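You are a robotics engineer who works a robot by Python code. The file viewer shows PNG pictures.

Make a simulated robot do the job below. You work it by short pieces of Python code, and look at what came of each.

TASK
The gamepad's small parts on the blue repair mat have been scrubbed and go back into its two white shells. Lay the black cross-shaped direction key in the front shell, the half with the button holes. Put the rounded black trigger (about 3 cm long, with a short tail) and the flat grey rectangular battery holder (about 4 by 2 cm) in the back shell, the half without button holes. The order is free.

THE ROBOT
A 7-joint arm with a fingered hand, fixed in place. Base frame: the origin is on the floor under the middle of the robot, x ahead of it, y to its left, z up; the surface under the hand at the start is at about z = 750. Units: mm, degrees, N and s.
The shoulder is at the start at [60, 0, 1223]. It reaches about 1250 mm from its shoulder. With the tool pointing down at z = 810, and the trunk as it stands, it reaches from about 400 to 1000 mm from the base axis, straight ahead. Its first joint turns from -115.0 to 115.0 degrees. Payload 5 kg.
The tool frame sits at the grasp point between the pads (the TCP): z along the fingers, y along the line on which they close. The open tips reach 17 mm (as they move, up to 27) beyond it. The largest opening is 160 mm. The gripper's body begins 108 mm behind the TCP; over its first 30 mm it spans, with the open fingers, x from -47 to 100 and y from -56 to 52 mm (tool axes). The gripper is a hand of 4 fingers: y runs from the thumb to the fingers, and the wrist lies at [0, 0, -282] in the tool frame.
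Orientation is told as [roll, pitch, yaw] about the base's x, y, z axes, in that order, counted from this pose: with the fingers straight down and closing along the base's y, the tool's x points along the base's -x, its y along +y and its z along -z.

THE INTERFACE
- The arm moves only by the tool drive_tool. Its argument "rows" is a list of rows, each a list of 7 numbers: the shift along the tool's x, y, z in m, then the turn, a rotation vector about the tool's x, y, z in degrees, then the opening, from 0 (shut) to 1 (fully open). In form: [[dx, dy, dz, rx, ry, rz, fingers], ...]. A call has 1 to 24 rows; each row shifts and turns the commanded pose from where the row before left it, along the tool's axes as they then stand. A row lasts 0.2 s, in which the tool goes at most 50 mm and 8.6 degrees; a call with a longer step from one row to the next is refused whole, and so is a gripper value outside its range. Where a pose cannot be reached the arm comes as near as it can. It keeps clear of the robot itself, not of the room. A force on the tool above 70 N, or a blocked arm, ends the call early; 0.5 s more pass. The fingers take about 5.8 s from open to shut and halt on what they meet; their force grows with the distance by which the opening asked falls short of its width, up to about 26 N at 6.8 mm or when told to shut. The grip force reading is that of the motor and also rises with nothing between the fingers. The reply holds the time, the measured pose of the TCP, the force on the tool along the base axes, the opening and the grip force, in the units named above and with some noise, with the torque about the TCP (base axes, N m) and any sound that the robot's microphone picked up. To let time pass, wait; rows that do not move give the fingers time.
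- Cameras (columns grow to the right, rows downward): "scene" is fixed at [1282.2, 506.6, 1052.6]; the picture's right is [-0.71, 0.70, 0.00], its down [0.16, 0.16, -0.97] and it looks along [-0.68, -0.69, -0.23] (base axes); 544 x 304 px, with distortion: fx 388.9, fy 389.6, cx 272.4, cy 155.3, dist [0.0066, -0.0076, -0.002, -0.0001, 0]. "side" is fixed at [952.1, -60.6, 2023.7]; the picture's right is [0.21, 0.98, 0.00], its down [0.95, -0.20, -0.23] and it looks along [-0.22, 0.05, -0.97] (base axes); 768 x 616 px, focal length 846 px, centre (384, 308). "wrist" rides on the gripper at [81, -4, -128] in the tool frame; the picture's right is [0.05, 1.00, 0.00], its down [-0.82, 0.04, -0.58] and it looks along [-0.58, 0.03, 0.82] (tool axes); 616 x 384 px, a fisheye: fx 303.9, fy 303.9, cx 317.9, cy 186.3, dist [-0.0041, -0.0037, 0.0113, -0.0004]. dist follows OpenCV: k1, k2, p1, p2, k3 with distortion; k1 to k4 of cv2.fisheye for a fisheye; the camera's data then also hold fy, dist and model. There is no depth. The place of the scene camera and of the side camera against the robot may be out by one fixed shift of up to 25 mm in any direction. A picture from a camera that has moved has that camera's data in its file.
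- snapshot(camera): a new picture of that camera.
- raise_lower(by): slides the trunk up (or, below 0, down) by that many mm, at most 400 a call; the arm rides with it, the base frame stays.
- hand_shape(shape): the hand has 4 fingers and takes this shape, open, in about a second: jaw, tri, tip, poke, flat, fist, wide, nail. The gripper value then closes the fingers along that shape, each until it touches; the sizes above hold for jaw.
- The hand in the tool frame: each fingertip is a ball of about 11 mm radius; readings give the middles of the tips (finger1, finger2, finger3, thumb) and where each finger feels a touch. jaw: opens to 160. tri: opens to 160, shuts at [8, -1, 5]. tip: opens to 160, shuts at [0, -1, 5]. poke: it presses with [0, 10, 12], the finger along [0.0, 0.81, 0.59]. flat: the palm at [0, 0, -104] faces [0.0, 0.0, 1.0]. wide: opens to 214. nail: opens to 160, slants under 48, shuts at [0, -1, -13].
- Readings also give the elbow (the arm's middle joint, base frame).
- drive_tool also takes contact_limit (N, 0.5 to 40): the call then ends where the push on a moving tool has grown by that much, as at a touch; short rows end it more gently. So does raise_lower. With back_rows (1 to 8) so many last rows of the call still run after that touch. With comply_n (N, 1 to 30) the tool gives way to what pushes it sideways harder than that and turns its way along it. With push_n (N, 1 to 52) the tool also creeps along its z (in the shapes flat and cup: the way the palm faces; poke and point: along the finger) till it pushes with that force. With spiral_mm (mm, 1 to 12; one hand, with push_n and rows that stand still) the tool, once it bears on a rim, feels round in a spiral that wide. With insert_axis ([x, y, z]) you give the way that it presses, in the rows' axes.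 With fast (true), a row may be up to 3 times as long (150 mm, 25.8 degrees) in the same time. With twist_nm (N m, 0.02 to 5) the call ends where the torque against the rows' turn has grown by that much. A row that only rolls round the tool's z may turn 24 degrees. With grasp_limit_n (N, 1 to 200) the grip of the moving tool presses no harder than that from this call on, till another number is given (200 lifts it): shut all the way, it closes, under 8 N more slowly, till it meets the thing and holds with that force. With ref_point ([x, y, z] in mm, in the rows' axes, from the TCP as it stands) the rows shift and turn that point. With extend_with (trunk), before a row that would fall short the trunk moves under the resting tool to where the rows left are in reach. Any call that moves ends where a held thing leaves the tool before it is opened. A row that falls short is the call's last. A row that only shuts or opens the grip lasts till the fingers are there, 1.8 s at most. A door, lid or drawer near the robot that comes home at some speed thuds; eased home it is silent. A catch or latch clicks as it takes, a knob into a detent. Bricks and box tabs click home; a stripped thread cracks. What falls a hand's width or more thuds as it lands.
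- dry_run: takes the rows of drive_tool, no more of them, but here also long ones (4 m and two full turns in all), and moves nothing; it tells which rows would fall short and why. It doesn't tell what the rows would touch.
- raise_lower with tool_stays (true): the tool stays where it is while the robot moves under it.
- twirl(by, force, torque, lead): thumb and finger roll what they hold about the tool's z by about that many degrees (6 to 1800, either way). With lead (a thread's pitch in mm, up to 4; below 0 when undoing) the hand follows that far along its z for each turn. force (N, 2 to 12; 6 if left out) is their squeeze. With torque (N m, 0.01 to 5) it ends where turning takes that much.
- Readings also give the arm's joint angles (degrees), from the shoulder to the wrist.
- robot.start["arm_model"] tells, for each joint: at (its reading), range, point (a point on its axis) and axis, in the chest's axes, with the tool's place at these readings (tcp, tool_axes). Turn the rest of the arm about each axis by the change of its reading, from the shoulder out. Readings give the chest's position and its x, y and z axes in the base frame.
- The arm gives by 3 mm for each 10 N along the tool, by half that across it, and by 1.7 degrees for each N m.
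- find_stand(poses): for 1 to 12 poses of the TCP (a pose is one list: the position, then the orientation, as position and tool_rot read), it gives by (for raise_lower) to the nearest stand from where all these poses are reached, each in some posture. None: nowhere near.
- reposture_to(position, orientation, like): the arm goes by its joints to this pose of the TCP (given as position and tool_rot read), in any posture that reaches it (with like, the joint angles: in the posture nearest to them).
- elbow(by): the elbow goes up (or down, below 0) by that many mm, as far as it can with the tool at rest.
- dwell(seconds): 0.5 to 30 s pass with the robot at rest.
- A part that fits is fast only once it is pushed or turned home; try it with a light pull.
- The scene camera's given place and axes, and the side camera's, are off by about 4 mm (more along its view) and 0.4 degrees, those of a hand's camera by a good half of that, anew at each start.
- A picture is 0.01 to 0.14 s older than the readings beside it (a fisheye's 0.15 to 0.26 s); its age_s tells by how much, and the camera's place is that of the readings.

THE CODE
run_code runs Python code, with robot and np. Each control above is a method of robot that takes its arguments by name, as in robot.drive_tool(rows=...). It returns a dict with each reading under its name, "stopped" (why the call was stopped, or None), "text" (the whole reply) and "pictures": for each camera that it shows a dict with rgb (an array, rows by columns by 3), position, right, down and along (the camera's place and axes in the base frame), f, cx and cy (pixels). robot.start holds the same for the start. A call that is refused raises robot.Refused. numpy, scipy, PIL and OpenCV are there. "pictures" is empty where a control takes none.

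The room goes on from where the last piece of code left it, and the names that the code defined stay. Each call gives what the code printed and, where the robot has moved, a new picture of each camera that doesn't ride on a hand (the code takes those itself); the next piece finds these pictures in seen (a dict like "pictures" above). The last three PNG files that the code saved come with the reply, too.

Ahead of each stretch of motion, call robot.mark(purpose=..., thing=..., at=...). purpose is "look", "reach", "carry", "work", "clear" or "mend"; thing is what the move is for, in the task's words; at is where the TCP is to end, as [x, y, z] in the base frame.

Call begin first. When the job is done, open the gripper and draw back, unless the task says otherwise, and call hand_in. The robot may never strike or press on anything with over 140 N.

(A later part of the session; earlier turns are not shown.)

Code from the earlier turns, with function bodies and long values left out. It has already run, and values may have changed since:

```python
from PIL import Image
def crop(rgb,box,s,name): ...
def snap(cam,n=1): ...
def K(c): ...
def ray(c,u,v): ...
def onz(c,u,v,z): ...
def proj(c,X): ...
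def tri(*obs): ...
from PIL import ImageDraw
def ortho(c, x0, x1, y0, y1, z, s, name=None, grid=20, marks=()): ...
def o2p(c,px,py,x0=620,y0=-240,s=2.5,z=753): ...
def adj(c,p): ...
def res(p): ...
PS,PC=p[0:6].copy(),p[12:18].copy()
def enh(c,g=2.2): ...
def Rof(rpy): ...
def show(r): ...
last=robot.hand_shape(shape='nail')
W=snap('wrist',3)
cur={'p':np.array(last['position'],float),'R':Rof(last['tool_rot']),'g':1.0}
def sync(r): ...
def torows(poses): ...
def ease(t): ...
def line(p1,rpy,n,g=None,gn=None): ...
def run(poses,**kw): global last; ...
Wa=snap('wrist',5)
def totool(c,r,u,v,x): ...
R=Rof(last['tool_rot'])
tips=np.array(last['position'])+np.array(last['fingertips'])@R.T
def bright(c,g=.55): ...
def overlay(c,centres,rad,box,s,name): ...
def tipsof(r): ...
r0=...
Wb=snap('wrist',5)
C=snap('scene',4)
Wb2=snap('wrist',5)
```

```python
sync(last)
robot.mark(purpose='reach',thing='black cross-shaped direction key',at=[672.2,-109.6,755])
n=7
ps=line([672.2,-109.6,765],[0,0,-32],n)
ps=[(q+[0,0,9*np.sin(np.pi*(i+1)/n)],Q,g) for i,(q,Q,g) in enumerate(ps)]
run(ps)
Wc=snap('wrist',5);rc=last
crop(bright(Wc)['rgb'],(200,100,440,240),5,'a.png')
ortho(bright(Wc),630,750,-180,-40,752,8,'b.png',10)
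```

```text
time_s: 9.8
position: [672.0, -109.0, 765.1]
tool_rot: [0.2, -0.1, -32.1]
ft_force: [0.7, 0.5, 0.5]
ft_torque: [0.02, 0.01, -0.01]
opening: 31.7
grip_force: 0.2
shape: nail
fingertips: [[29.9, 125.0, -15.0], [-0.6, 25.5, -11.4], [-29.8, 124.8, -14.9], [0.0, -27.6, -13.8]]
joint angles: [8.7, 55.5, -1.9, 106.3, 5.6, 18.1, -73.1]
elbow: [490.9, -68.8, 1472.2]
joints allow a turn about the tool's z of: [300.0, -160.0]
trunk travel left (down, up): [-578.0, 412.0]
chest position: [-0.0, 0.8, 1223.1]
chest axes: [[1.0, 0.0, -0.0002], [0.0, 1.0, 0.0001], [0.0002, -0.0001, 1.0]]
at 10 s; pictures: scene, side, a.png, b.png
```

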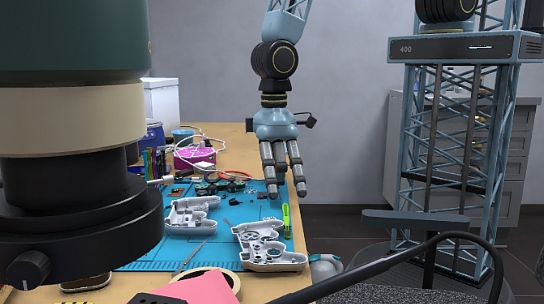

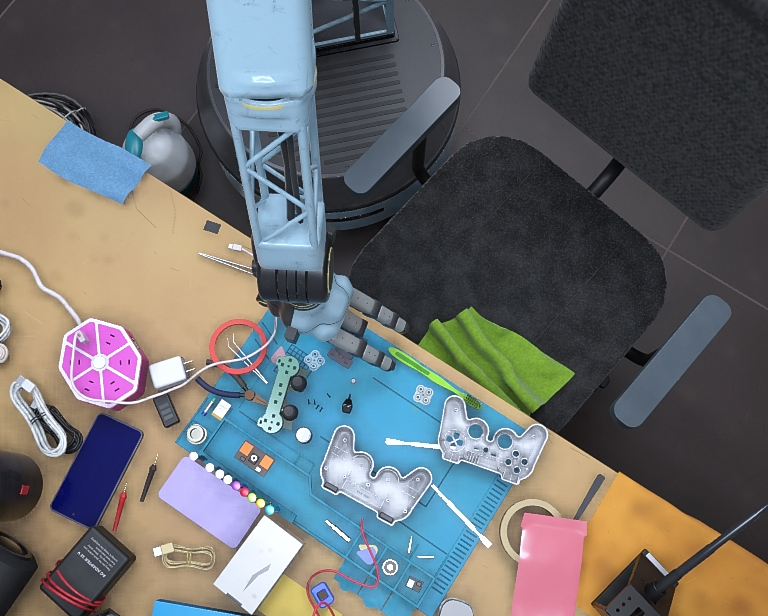

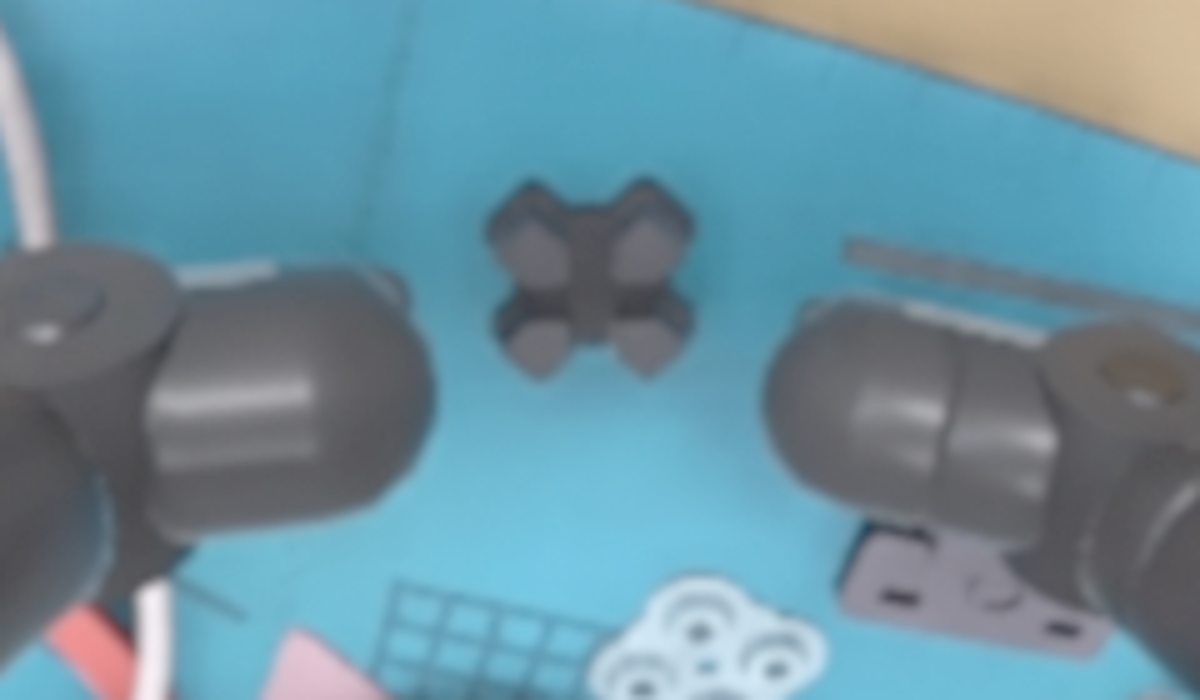

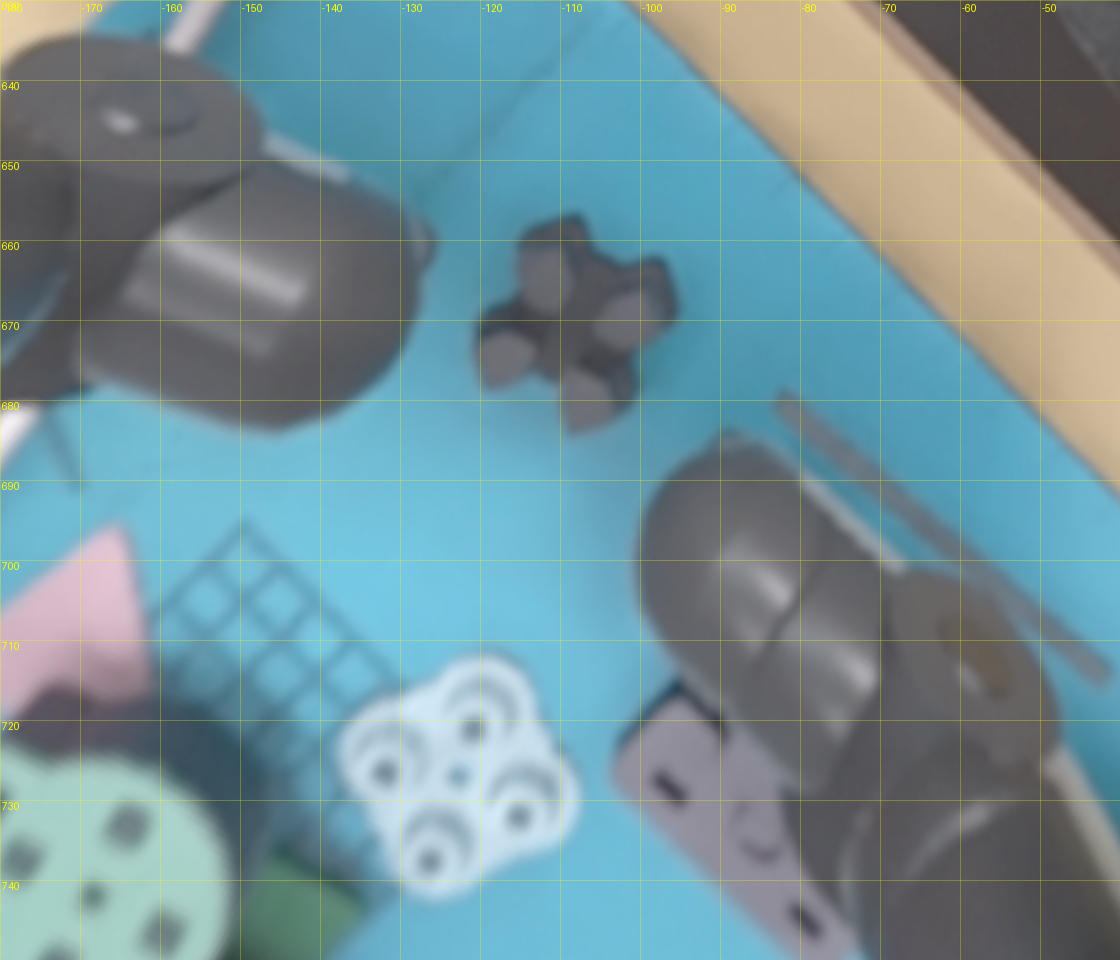

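```python
def straight(d,n,g=None):
    g=cur['g'] if g is None else g
    return [(cur['p']+np.array(d,float)*i/n,cur['R'],g) for i in range(1,n+1)]
sync(last)
ps=[(cur['p']+[0,0,-d],cur['R'],cur['g']) for d in (4,7,9,10.5,12,13.5,15,16.5,18)]
run(ps,contact_limit=3)
Wd=snap('wrist',4)
crop(bright(Wd)['rgb'],(200,100,440,240),5,'a.png')
C=snap('scene',4);crop(bright(C,.7)['rgb'],(235,155,315,215),12,'c.png')
```

```text
time_s: 11.9
position: [671.8, -109.8, 752.4]
tool_rot: [0.3, -0.1, -32.1]
ft_force: [0.1, -0.1, 1.8]
ft_torque: [0.03, 0.01, -0.01]
opening: 31.7
grip_force: 0.0
shape: nail
fingertips: [[29.9, 125.0, -15.0], [-0.4, 26.1, -11.3], [-29.8, 124.8, -14.9], [0.0, -27.6, -13.8]]
touch: [-, [3.7, 27.9, -2.2], -, -]
joint angles: [9.0, 56.8, -1.6, 105.7, 5.5, 17.4, -73.1]
elbow: [494.4, -70.2, 1458.9]
joints allow a turn about the tool's z of: [300.0, -160.0]
trunk travel left (down, up): [-578.0, 412.0]
chest position: [-0.1, 0.9, 1223.1]
chest axes: [[1.0, 0.0, -0.0001], [0.0, 1.0, 0.0], [0.0001, 0.0, 1.0]]
stopped in row 8: the force on the tool changed by as much as was asked; the commanded pose now lies on the row's line, as far along as the tool got
at 13 s; pictures: scene, side, a.png, c.png
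```

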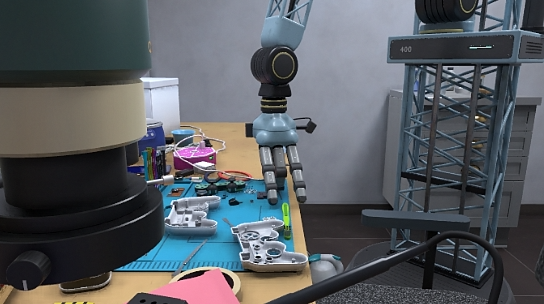

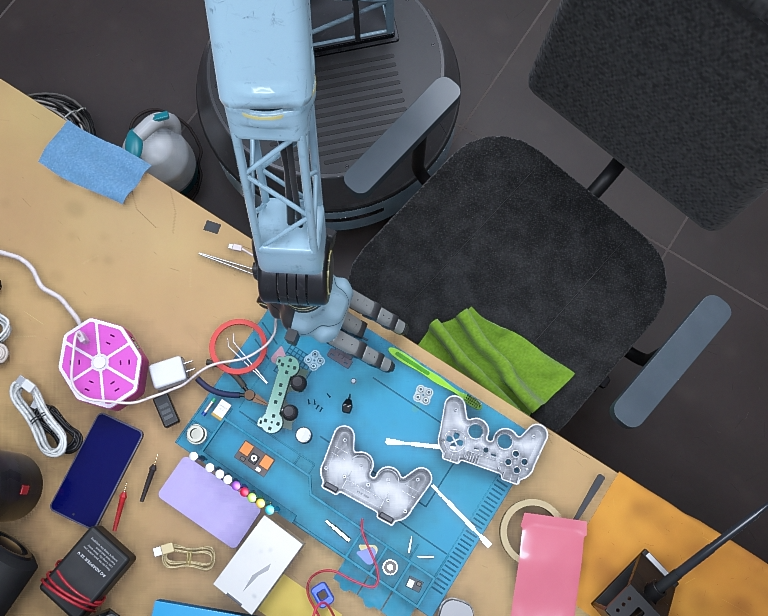

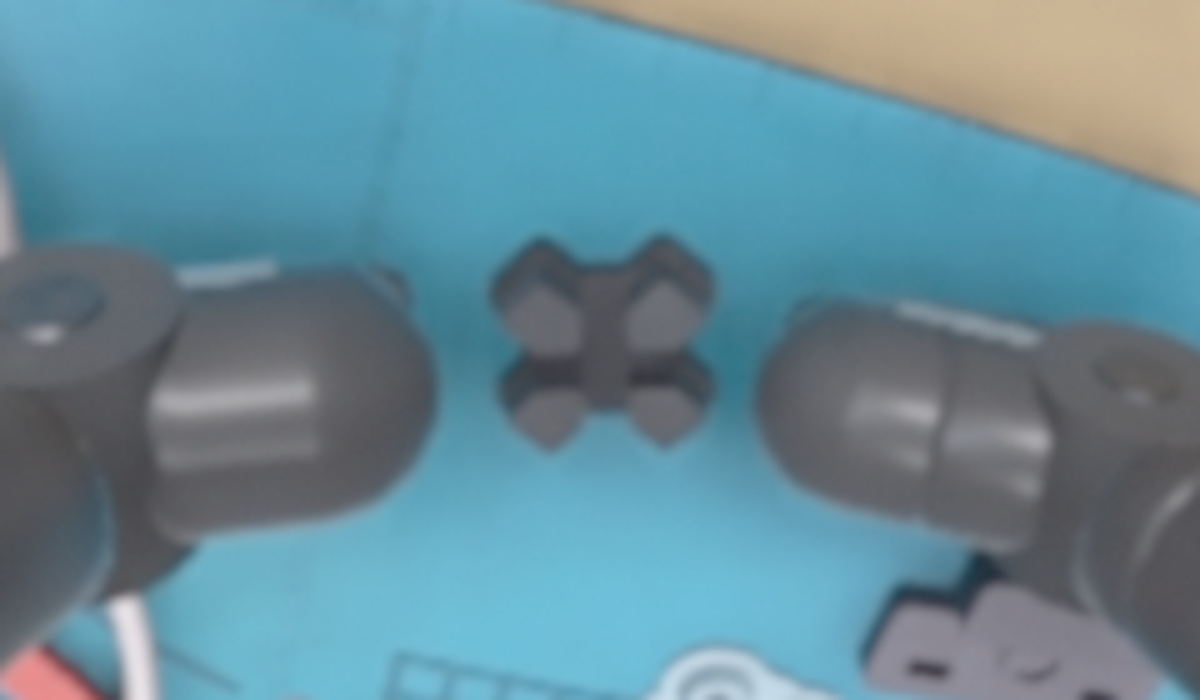

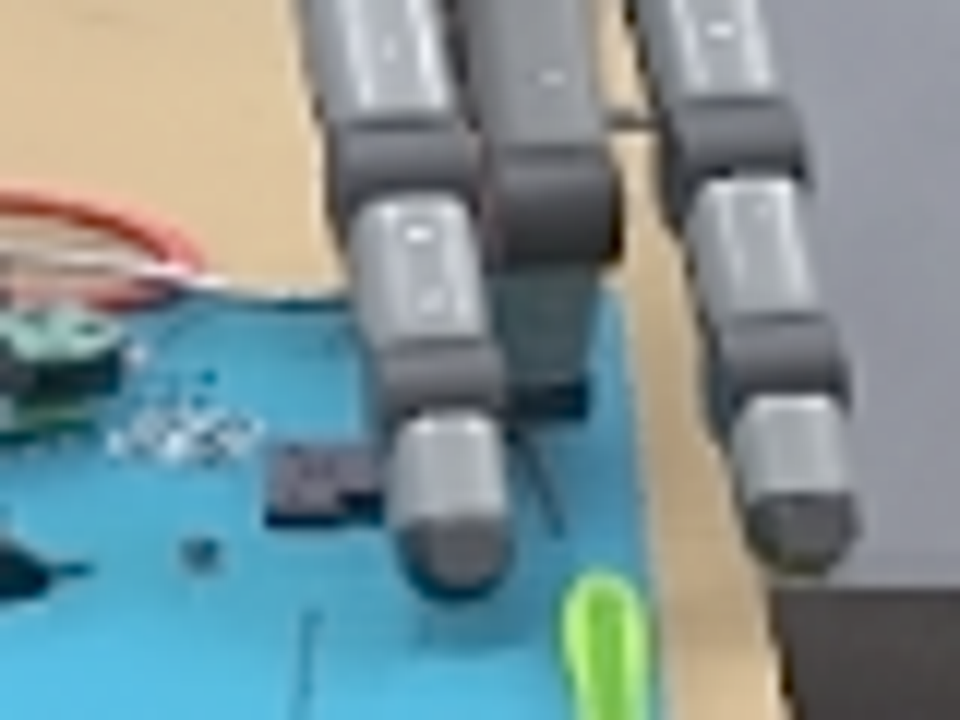

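```python
run(straight([0,0,0],4,g=0),push_n=3,grasp_limit_n=5)
We=snap('wrist',4)
crop(bright(We)['rgb'],(200,100,440,240),5,'a.png')
```

```text
time_s: 15.4
position: [674.5, -107.4, 753.0]
tool_rot: [1.2, -0.2, -31.8]
ft_force: [0.9, 3.7, 6.4]
mean force: [0.48, 1.15, 3.51]
ft_torque: [0.51, -0.35, 0.02]
opening: 15.2
grip_force: 4.8
shape: nail
fingertips: [[29.9, 108.6, -3.7], [0.4, 18.1, -11.1], [-29.5, 114.4, -6.1], [0.3, -22.7, -13.6]]
touch: [[28.6, 109.6, 5.3], [-2.4, 10.7, -2.4], [-30.0, 112.9, 2.9], [0.0, -14.1, -2.4]]
joint angles: [9.9, 56.6, -0.7, 105.9, 5.6, 16.9, -73.7]
elbow: [495.6, -76.3, 1464.1]
joints allow a turn about the tool's z of: [300.0, -160.0]
trunk travel left (down, up): [-578.0, 412.0]
chest position: [-0.3, 1.1, 1223.2]
chest axes: [[1.0, 0.0001, 0.0001], [-0.0001, 1.0, -0.0002], [-0.0001, 0.0002, 1.0]]
at 15 s; pictures: scene, side, a.png
```

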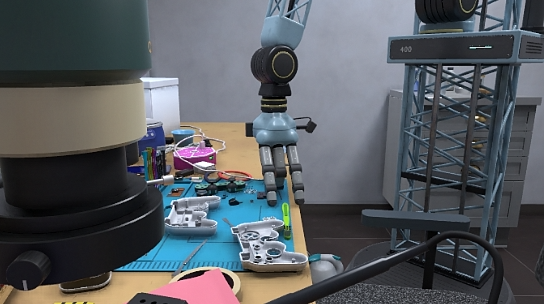

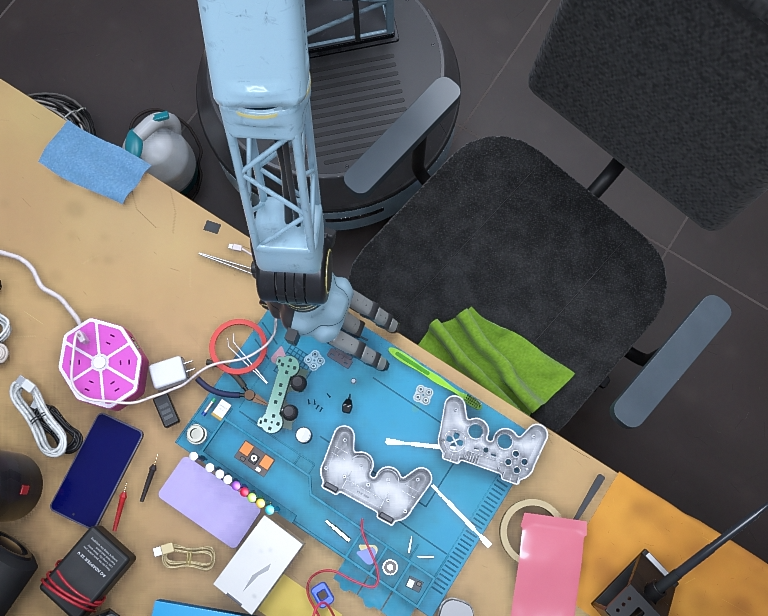

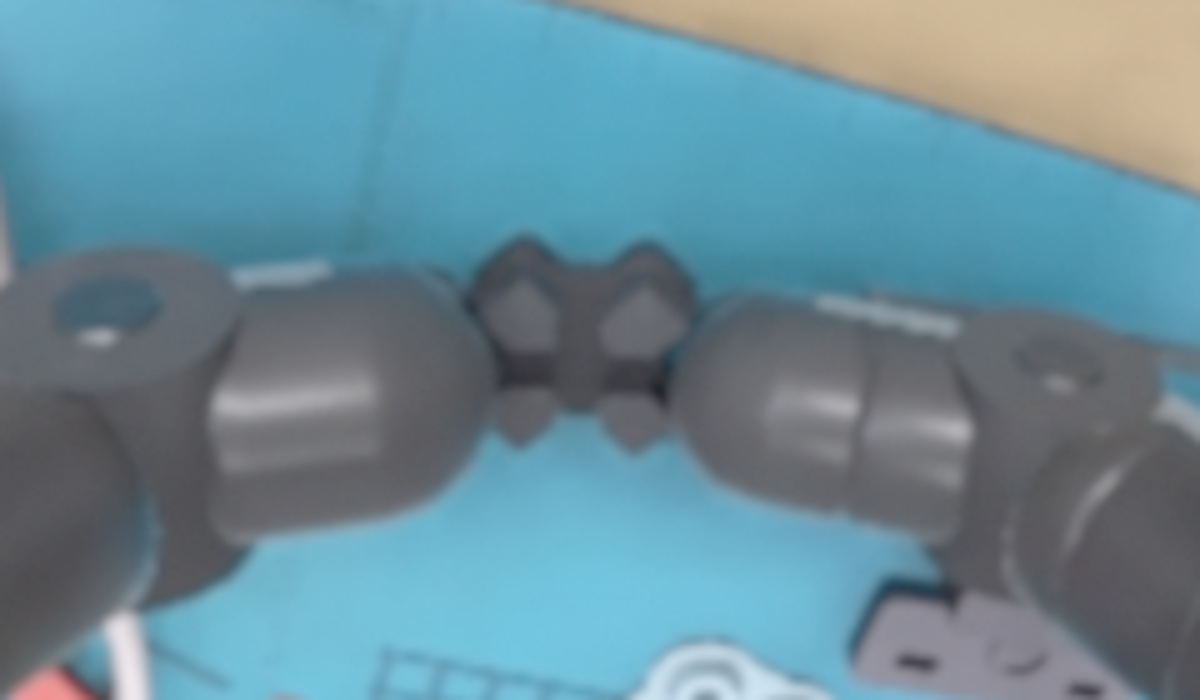

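```python
robot.mark(purpose='carry',thing='black cross-shaped direction key',at=[900,75,760])
cur['R']=Rof([0,0,-32])
run(straight([0,0,40],5,g=0))
Wf=snap('wrist',4);rf=last
crop(bright(Wf,.7)['rgb'],(0,0,616,384),2,'a.png')
C=snap('scene',4);crop(bright(C,.7)['rgb'],(235,135,315,215),12,'c.png')
```

```text
time_s: 16.9
position: [672.0, -110.0, 793.5]
tool_rot: [0.1, -0.1, -32.2]
ft_force: [0.0, 0.1, -0.5]
ft_torque: [-0.02, 0.0, 0.06]
opening: 15.0
grip_force: 3.0
shape: nail
fingertips: [[29.9, 108.6, -3.7], [0.4, 18.1, -11.1], [-30.5, 108.2, -3.0], [0.3, -22.7, -13.6]]
touch: [-, [-2.4, 11.4, -1.7], -, [0.9, -13.7, -1.4]]
joint angles: [8.5, 52.5, -2.1, 107.4, 5.0, 20.0, -72.4]
elbow: [479.1, -64.1, 1490.9]
joints allow a turn about the tool's z of: [290.0, -160.0]
trunk travel left (down, up): [-578.0, 412.0]
chest position: [0.1, 0.9, 1223.1]
chest axes: [[1.0, 0.0, -0.0003], [0.0, 1.0, 0.0], [0.0003, 0.0, 1.0]]
at 17 s; pictures: scene, side, a.png, c.png
```

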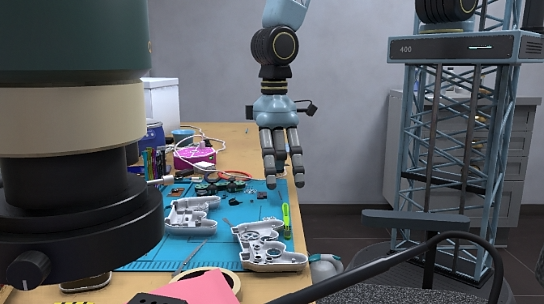

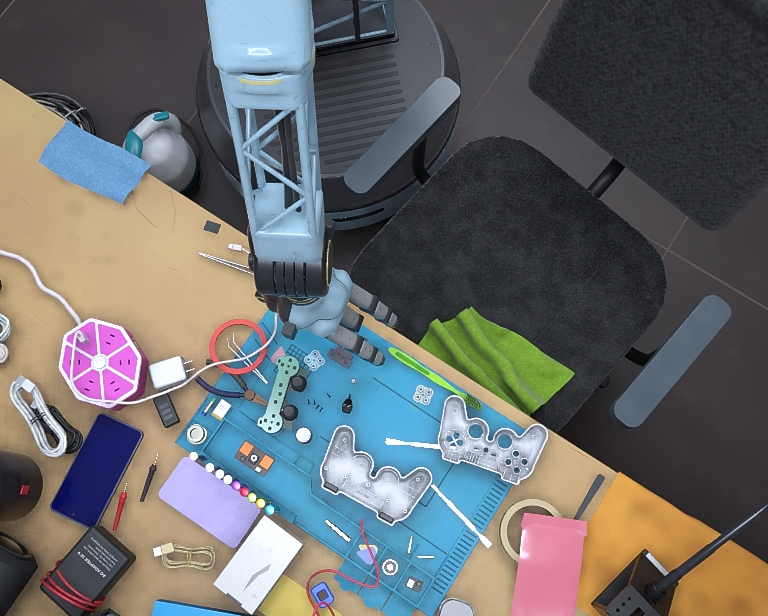

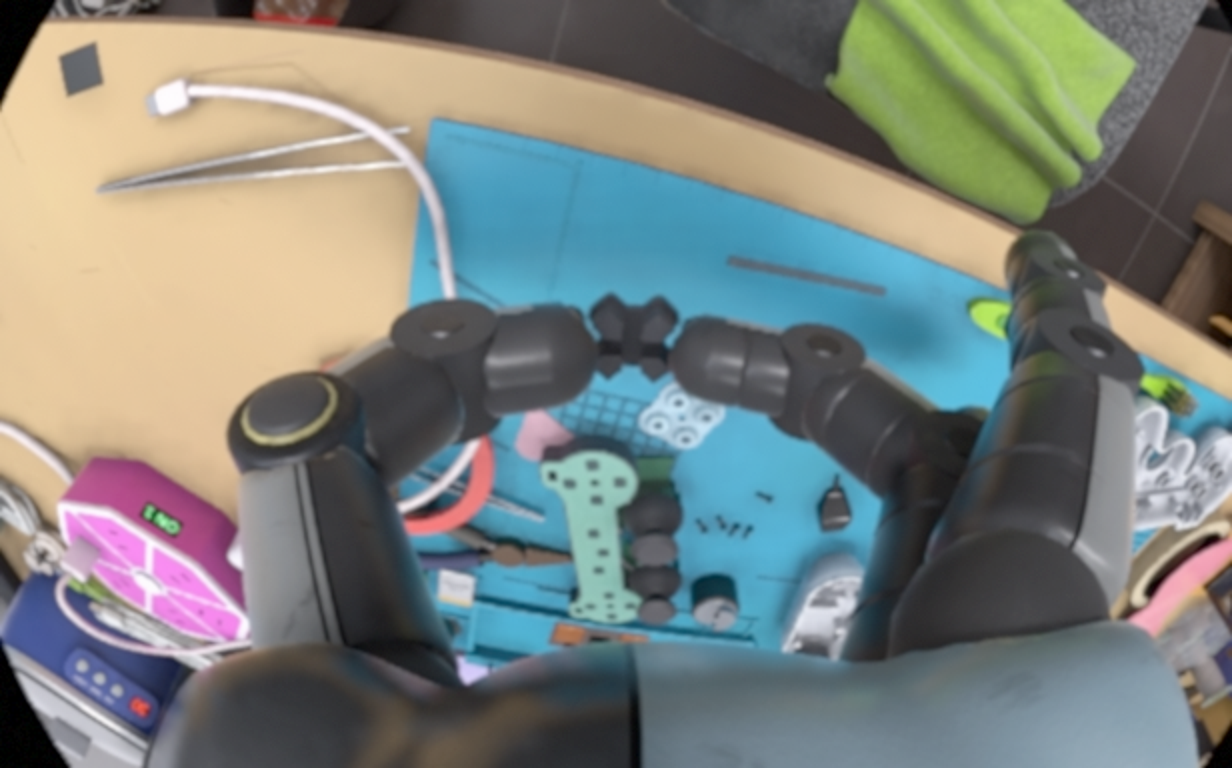

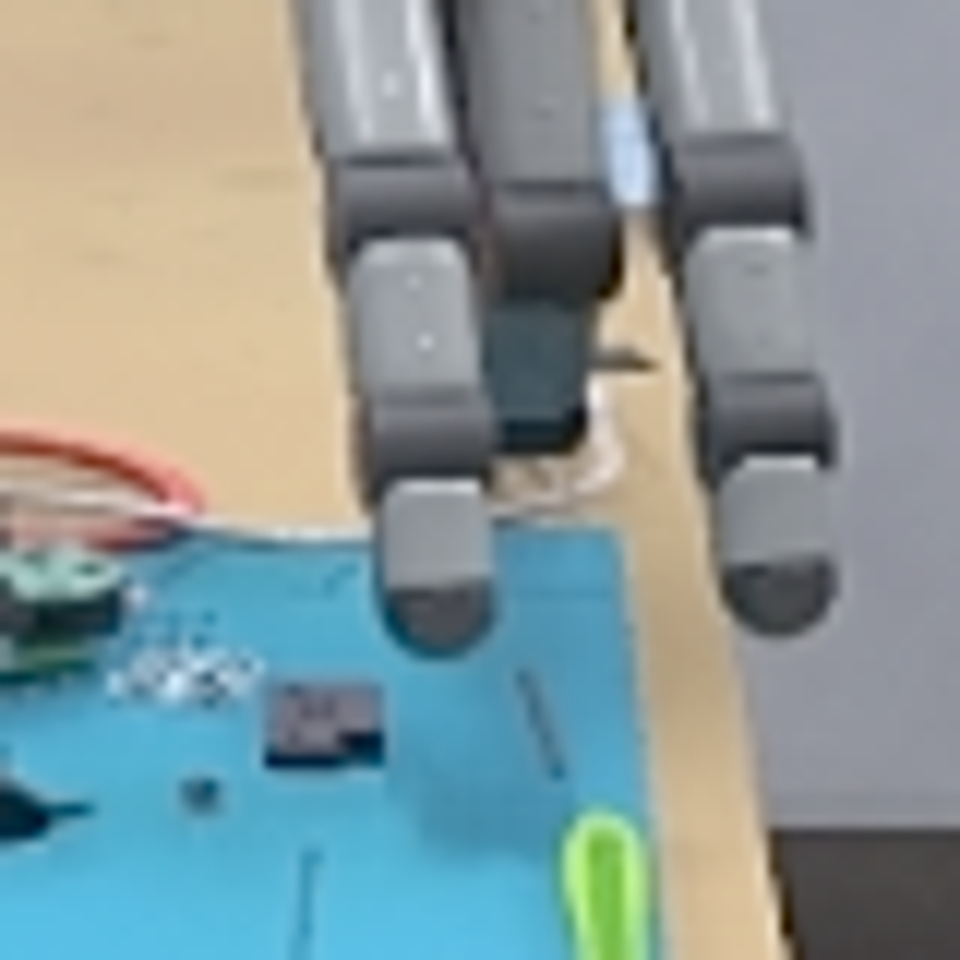

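```python
sync(last)
robot.mark(purpose='carry',thing='black cross-shaped direction key',at=[925,106,759])
n=16
ps=line([924,105,800],[3,0,-26],n,g=0)
ps=[(q+[0,0,16*np.sin(np.pi*(i+1)/n)],Q,g) for i,(q,Q,g) in enumerate(ps)]
print(robot.dry_run(rows=torows(ps))['text'])
run(ps)
Wg=snap('wrist',6);rg=last
crop(Wg['rgb'],(0,0,616,384),2,'a.png')
ortho(enh(Wg,1.5),815,1040,10,250,757,4.8,'b.png',10)
C=snap('scene',4);crop(C['rgb'],(170,170,330,304),7,'c.png')
```

```text
every row is in reach
fingertips at the last pose, as now bent (base frame): [[944.0, 217.0, 806.0], [931.0, 122.0, 810.0], [998.0, 191.0, 806.0], [913.0, 85.0, 810.0]]
time_s: 20.6
position: [923.5, 106.6, 797.9]
tool_rot: [2.9, -0.1, -26.1]
ft_force: [-0.6, 0.7, 0.0]
ft_torque: [-0.04, -0.03, -0.01]
opening: 15.0
grip_force: 3.0
shape: nail
fingertips: [[30.3, 111.6, -3.8], [0.4, 18.1, -11.1], [-29.9, 110.0, -4.0], [0.3, -22.7, -13.6]]
touch: [-, [-2.5, 11.8, -2.3], -, [0.7, -14.0, -2.1]]
joint angles: [-7.0, 70.6, -1.7, 60.3, 5.4, 47.6, -61.1]
elbow: [542.6, 56.9, 1346.4]
joints allow a turn about the tool's z of: [260.0, -130.0]
trunk travel left (down, up): [-578.0, 412.0]
chest position: [-0.2, 1.0, 1222.4]
chest axes: [[1.0, 0.0, 0.0], [0.0, 1.0, -0.0001], [0.0, 0.0001, 1.0]]
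at 21 s; pictures: scene, side, a.png, b.png, c.png
```

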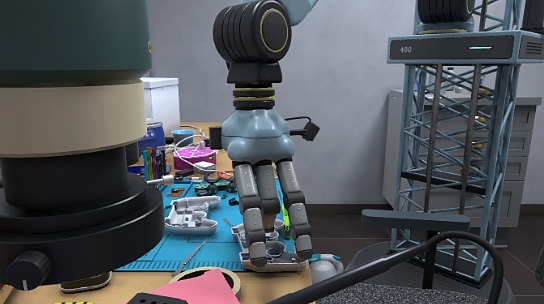

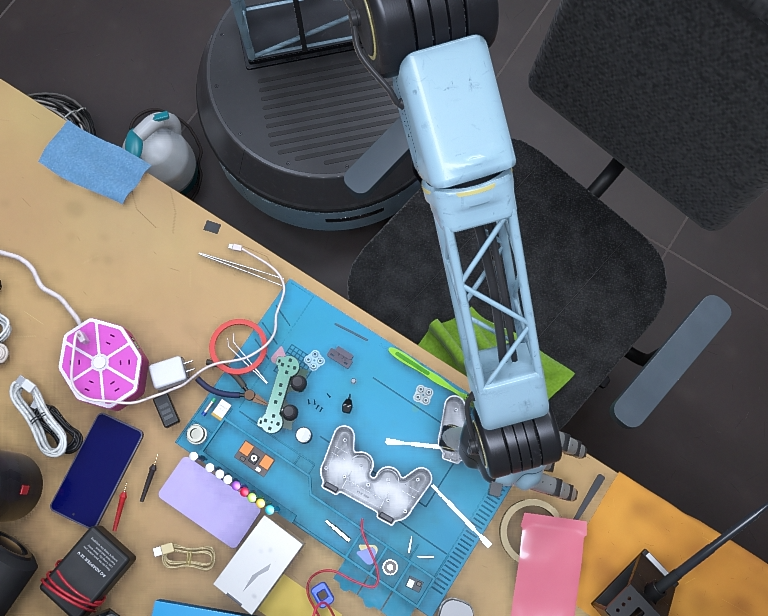

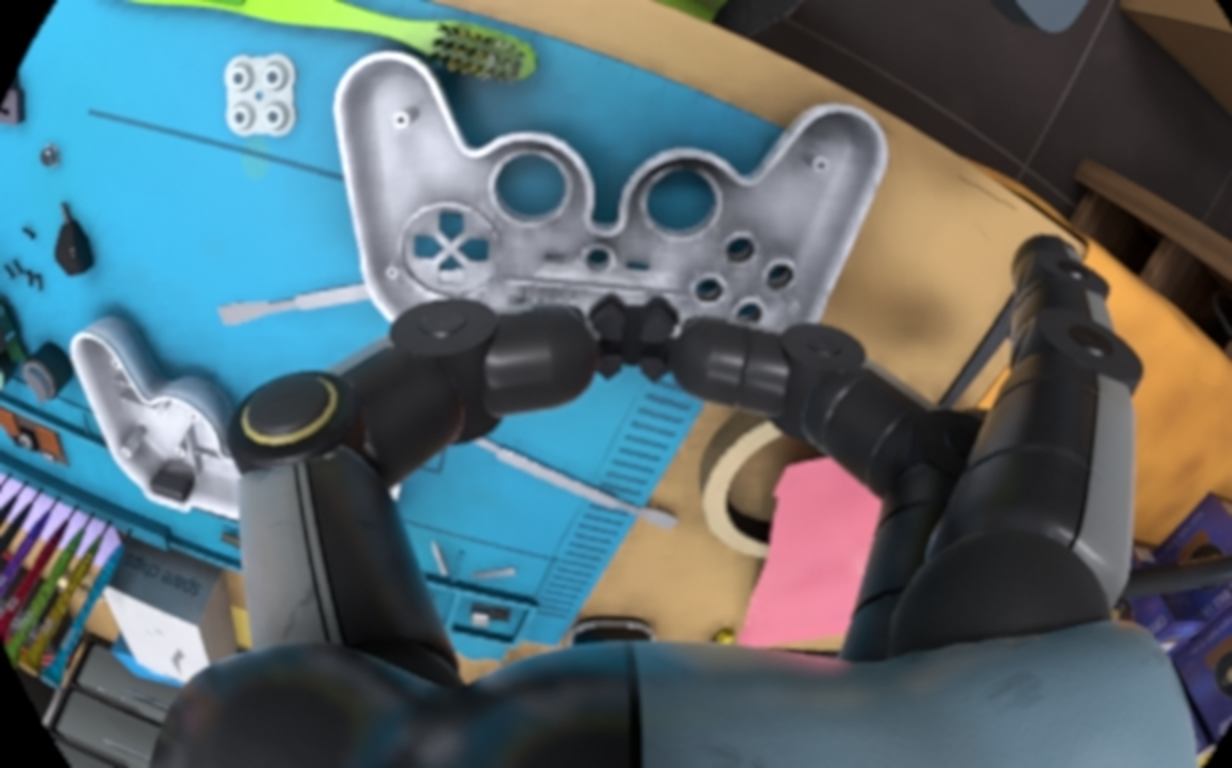

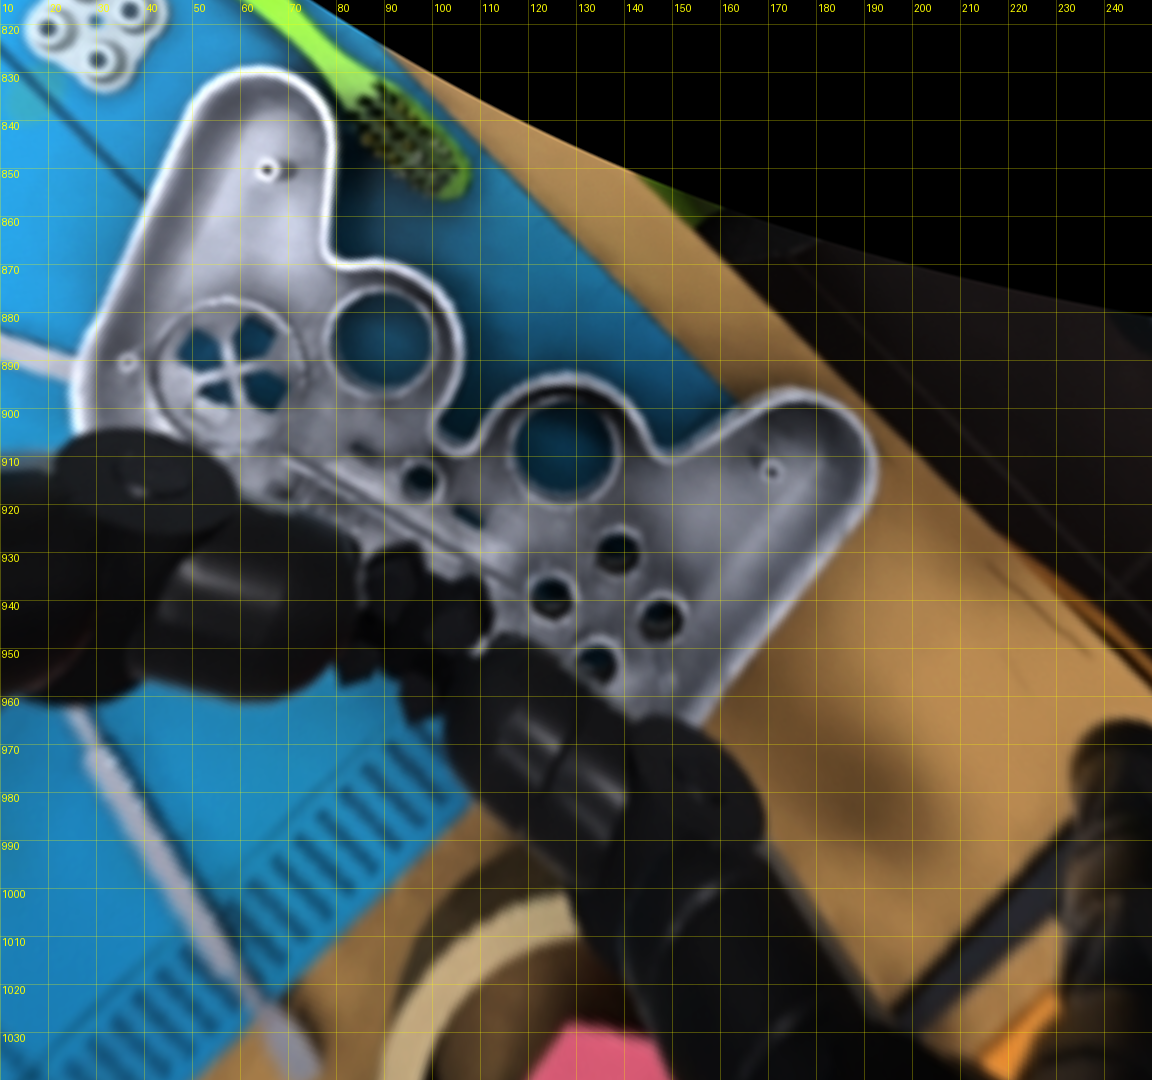

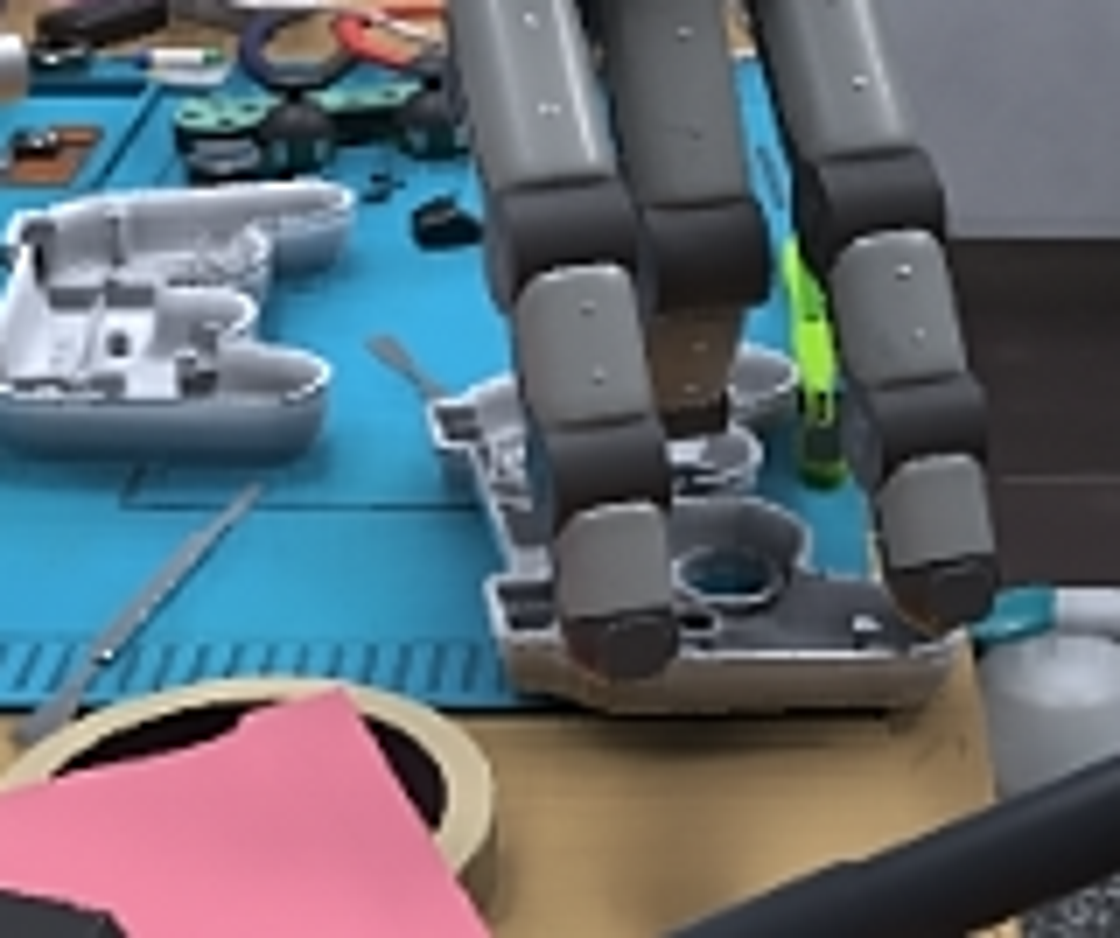

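```python
sync(last)
robot.mark(purpose='carry',thing='black cross-shaped direction key',at=[928.5,108,759])
run(line([928.5,108,772],[3,0,-28],5,g=0))
Wh=snap('wrist',4);crop(Wh['rgb'],(160,60,480,260),4,'a.png')
```

```text
time_s: 21.8
position: [928.6, 106.7, 770.5]
tool_rot: [2.8, 0.0, -27.7]
ft_force: [-0.3, 0.0, 0.4]
ft_torque: [0.0, -0.02, 0.01]
opening: 15.0
grip_force: 2.5
shape: nail
fingertips: [[30.3, 111.6, -3.8], [0.4, 18.1, -11.1], [-29.9, 110.0, -4.0], [0.3, -22.7, -13.6]]
touch: [-, [-1.8, 10.7, -1.8], -, [0.6, -14.2, -2.2]]
joint angles: [-7.2, 73.6, -1.9, 57.4, 5.7, 47.5, -59.5]
elbow: [546.4, 59.8, 1322.1]
joints allow a turn about the tool's z of: [250.0, -130.0]
trunk travel left (down, up): [-578.0, 412.0]
chest position: [-0.0, 1.0, 1222.4]
chest axes: [[1.0, 0.0, -0.0002], [0.0, 1.0, -0.0001], [0.0002, 0.0001, 1.0]]
at 22 s; pictures: scene, side, a.png
```

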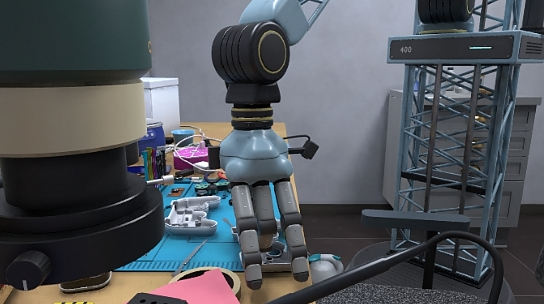

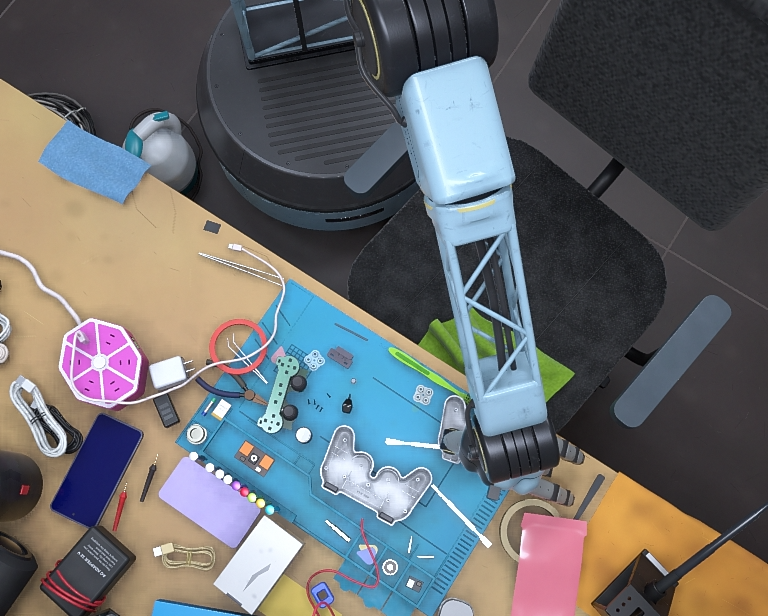

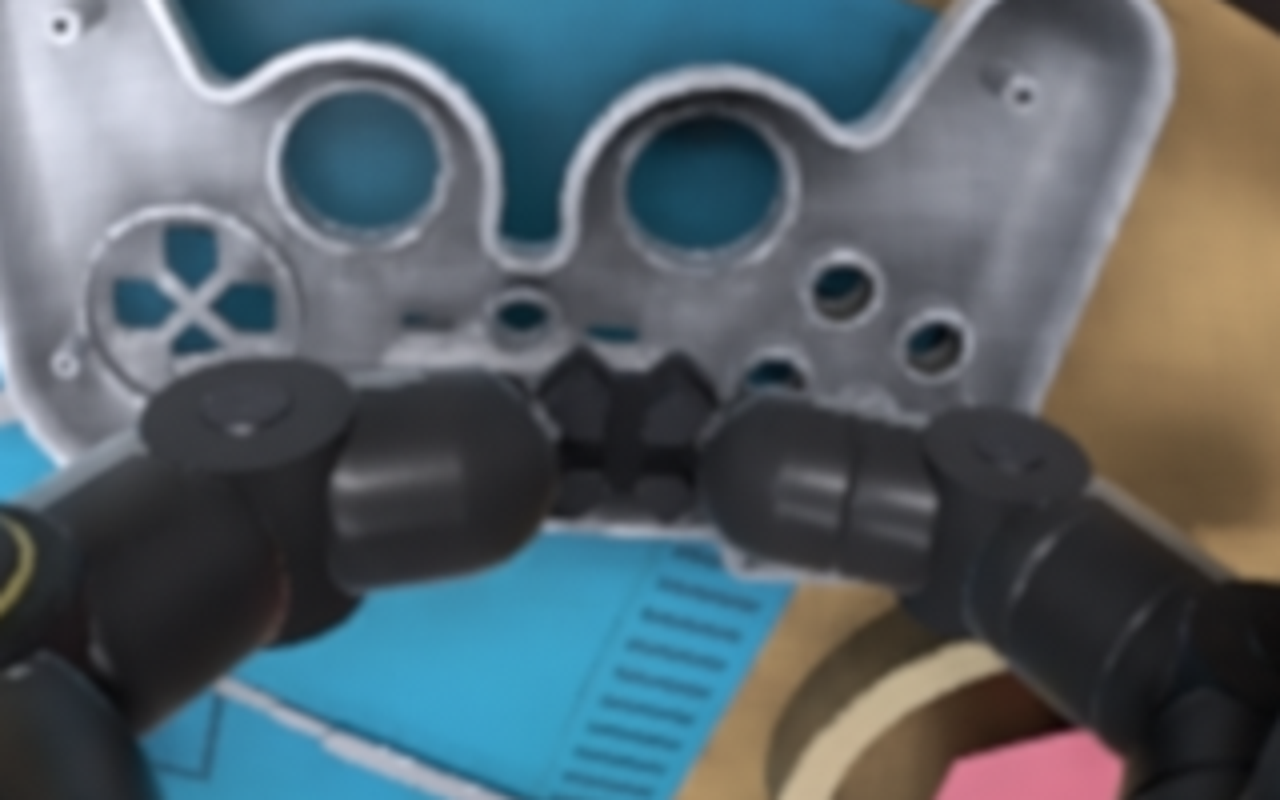

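```python
sync(last)
ps=[(cur['p']+[0,min(d,5)*.2,-d],cur['R'],0) for d in (3,5,6.5,8,9,10,11,12,13,14,15)]
run(ps,contact_limit=1.8)
Wh=snap('wrist',4);crop(Wh['rgb'],(160,60,480,260),4,'a.png')
```

```text
time_s: 24.6
position: [929.1, 108.4, 757.3]
tool_rot: [2.8, -0.1, -27.7]
ft_force: [-0.3, -0.8, 1.3]
ft_torque: [-0.03, -0.01, -0.03]
opening: 15.0
grip_force: 2.7
shape: nail
fingertips: [[30.3, 111.6, -3.8], [0.4, 18.1, -11.1], [-29.9, 110.0, -4.0], [0.3, -22.7, -13.6]]
touch: [-, [-2.3, 11.3, -2.6], -, [0.0, -16.0, -2.0]]
joint angles: [-7.2, 74.8, -1.8, 56.6, 5.6, 47.1, -59.4]
elbow: [549.2, 59.3, 1309.8]
joints allow a turn about the tool's z of: [250.0, -130.0]
trunk travel left (down, up): [-578.0, 412.0]
chest position: [-0.1, 1.0, 1222.4]
chest axes: [[1.0, 0.0, -0.0001], [0.0, 1.0, -0.0001], [0.0001, 0.0001, 1.0]]
stopped in row 11: the force on the tool changed by as much as was asked; the commanded pose now lies on the row's line, as far along as the tool got
at 25 s; pictures: scene, side, a.png
```

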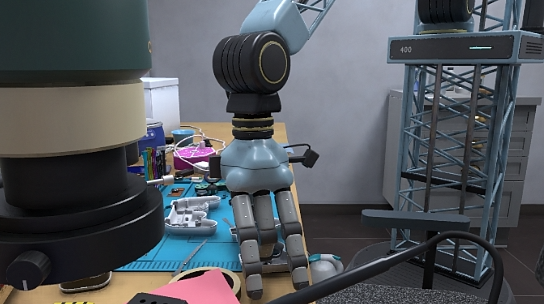

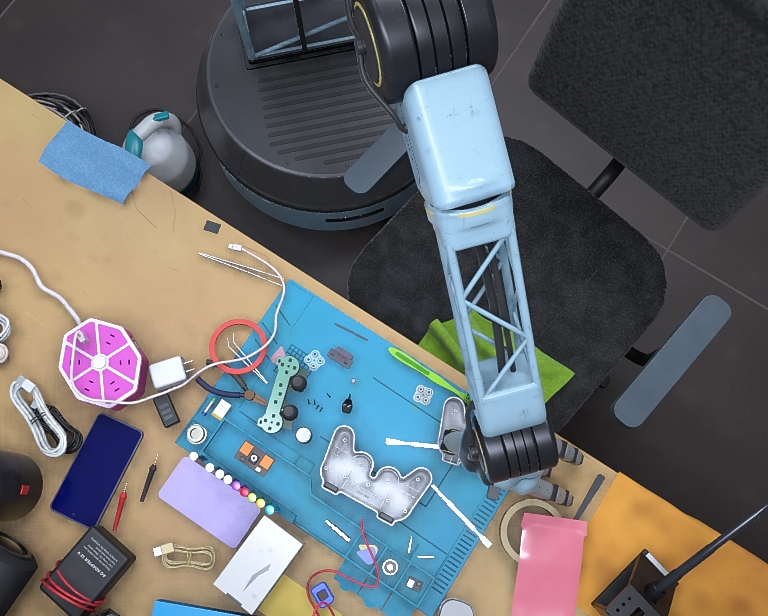

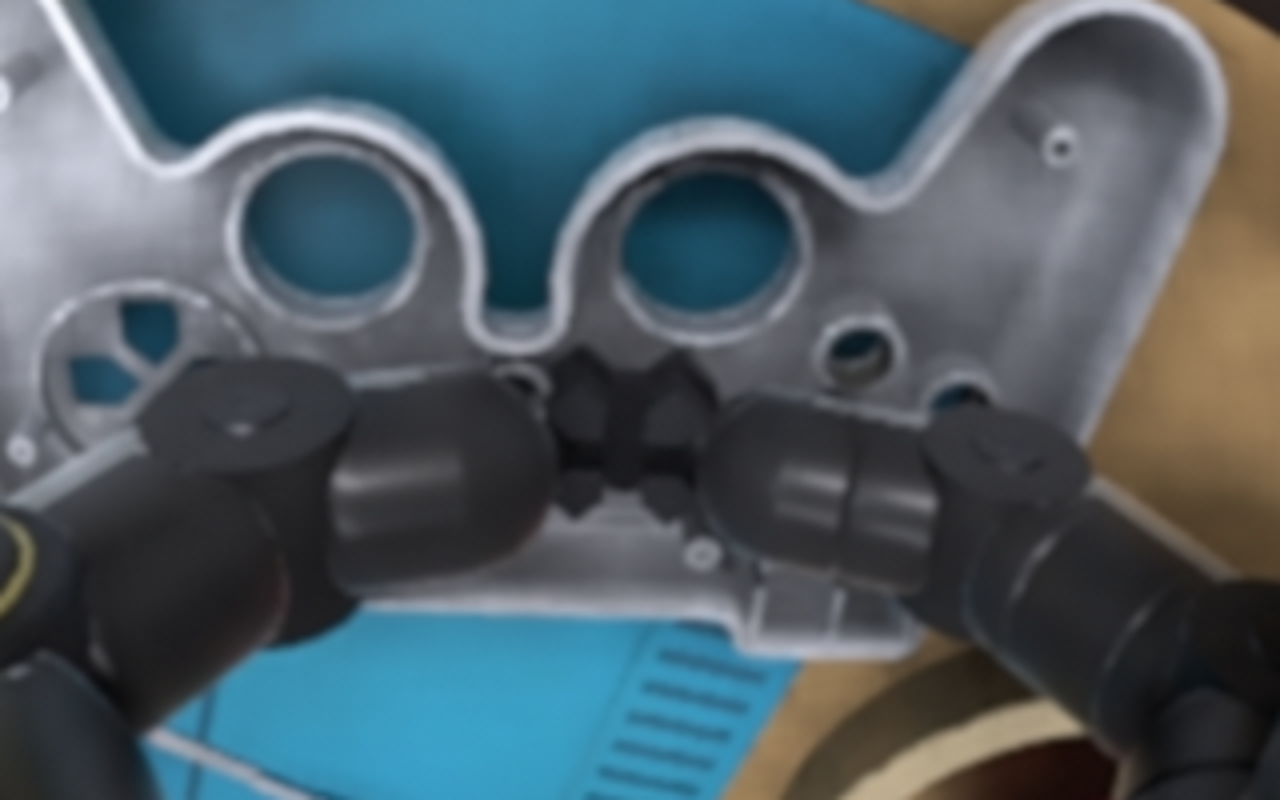

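```python
robot.mark(purpose='clear',thing='black cross-shaped direction key',at=[929,108,800])
p0=cur['p'].copy();Rr=cur['R']
run([(p0+[0,0,.6],Rr,21/160),(p0+[0,0,1],Rr,27/160),(p0+[0,0,1],Rr,27/160),(p0+[0,0,1],Rr,27/160)])
Wh=snap('wrist',3);crop(Wh['rgb'],(160,60,480,260),4,'a.png')
if last['opening']>24:
    run(line(p0+[0,0,43],Rr,6))
Wi=snap('wrist',4);crop(Wi['rgb'],(160,60,480,260),4,'b.png')
```

```text
time_s: 26.6
position: [928.6, 108.6, 759.1]
tool_rot: [2.9, -0.1, -27.6]
ft_force: [-0.1, 0.4, 1.1]
mean force: [-0.17, -0.35, -0.06]
ft_torque: [-0.02, 0.01, 0.0]
opening: 26.5
grip_force: 0.1
shape: nail
fingertips: [[30.1, 124.4, -14.7], [0.1, 24.5, -11.2], [-30.4, 124.2, -14.1], [0.0, -27.0, -13.7]]
joint angles: [-7.2, 74.7, -1.8, 56.8, 5.6, 47.0, -59.5]
elbow: [547.7, 59.6, 1314.2]
joints allow a turn about the tool's z of: [250.0, -130.0]
trunk travel left (down, up): [-578.0, 412.0]
chest position: [-0.0, 1.0, 1222.4]
chest axes: [[1.0, 0.0, -0.0001], [0.0, 1.0, -0.0001], [0.0001, 0.0001, 1.0]]
time_s: 28.1
position: [928.9, 107.9, 801.5]
tool_rot: [2.9, -0.2, -27.6]
ft_force: [-0.2, -0.1, -0.2]
ft_torque: [0.01, -0.02, 0.0]
opening: 26.5
grip_force: 0.0
shape: nail
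fingertips: [[30.1, 124.4, -14.7], [0.1, 24.5, -11.2], [-29.7, 125.5, -15.1], [0.0, -27.0, -13.7]]
joint angles: [-7.1, 71.0, -1.7, 58.9, 5.3, 48.5, -59.2]
elbow: [541.7, 60.4, 1346.0]
joints allow a turn about the tool's z of: [250.0, -130.0]
trunk travel left (down, up): [-578.0, 412.0]
chest position: [-0.0, 1.1, 1222.4]
chest axes: [[1.0, 0.0, -0.0002], [0.0, 1.0, -0.0002], [0.0002, 0.0002, 1.0]]
at 28 s; pictures: scene, side, a.png, b.png
```

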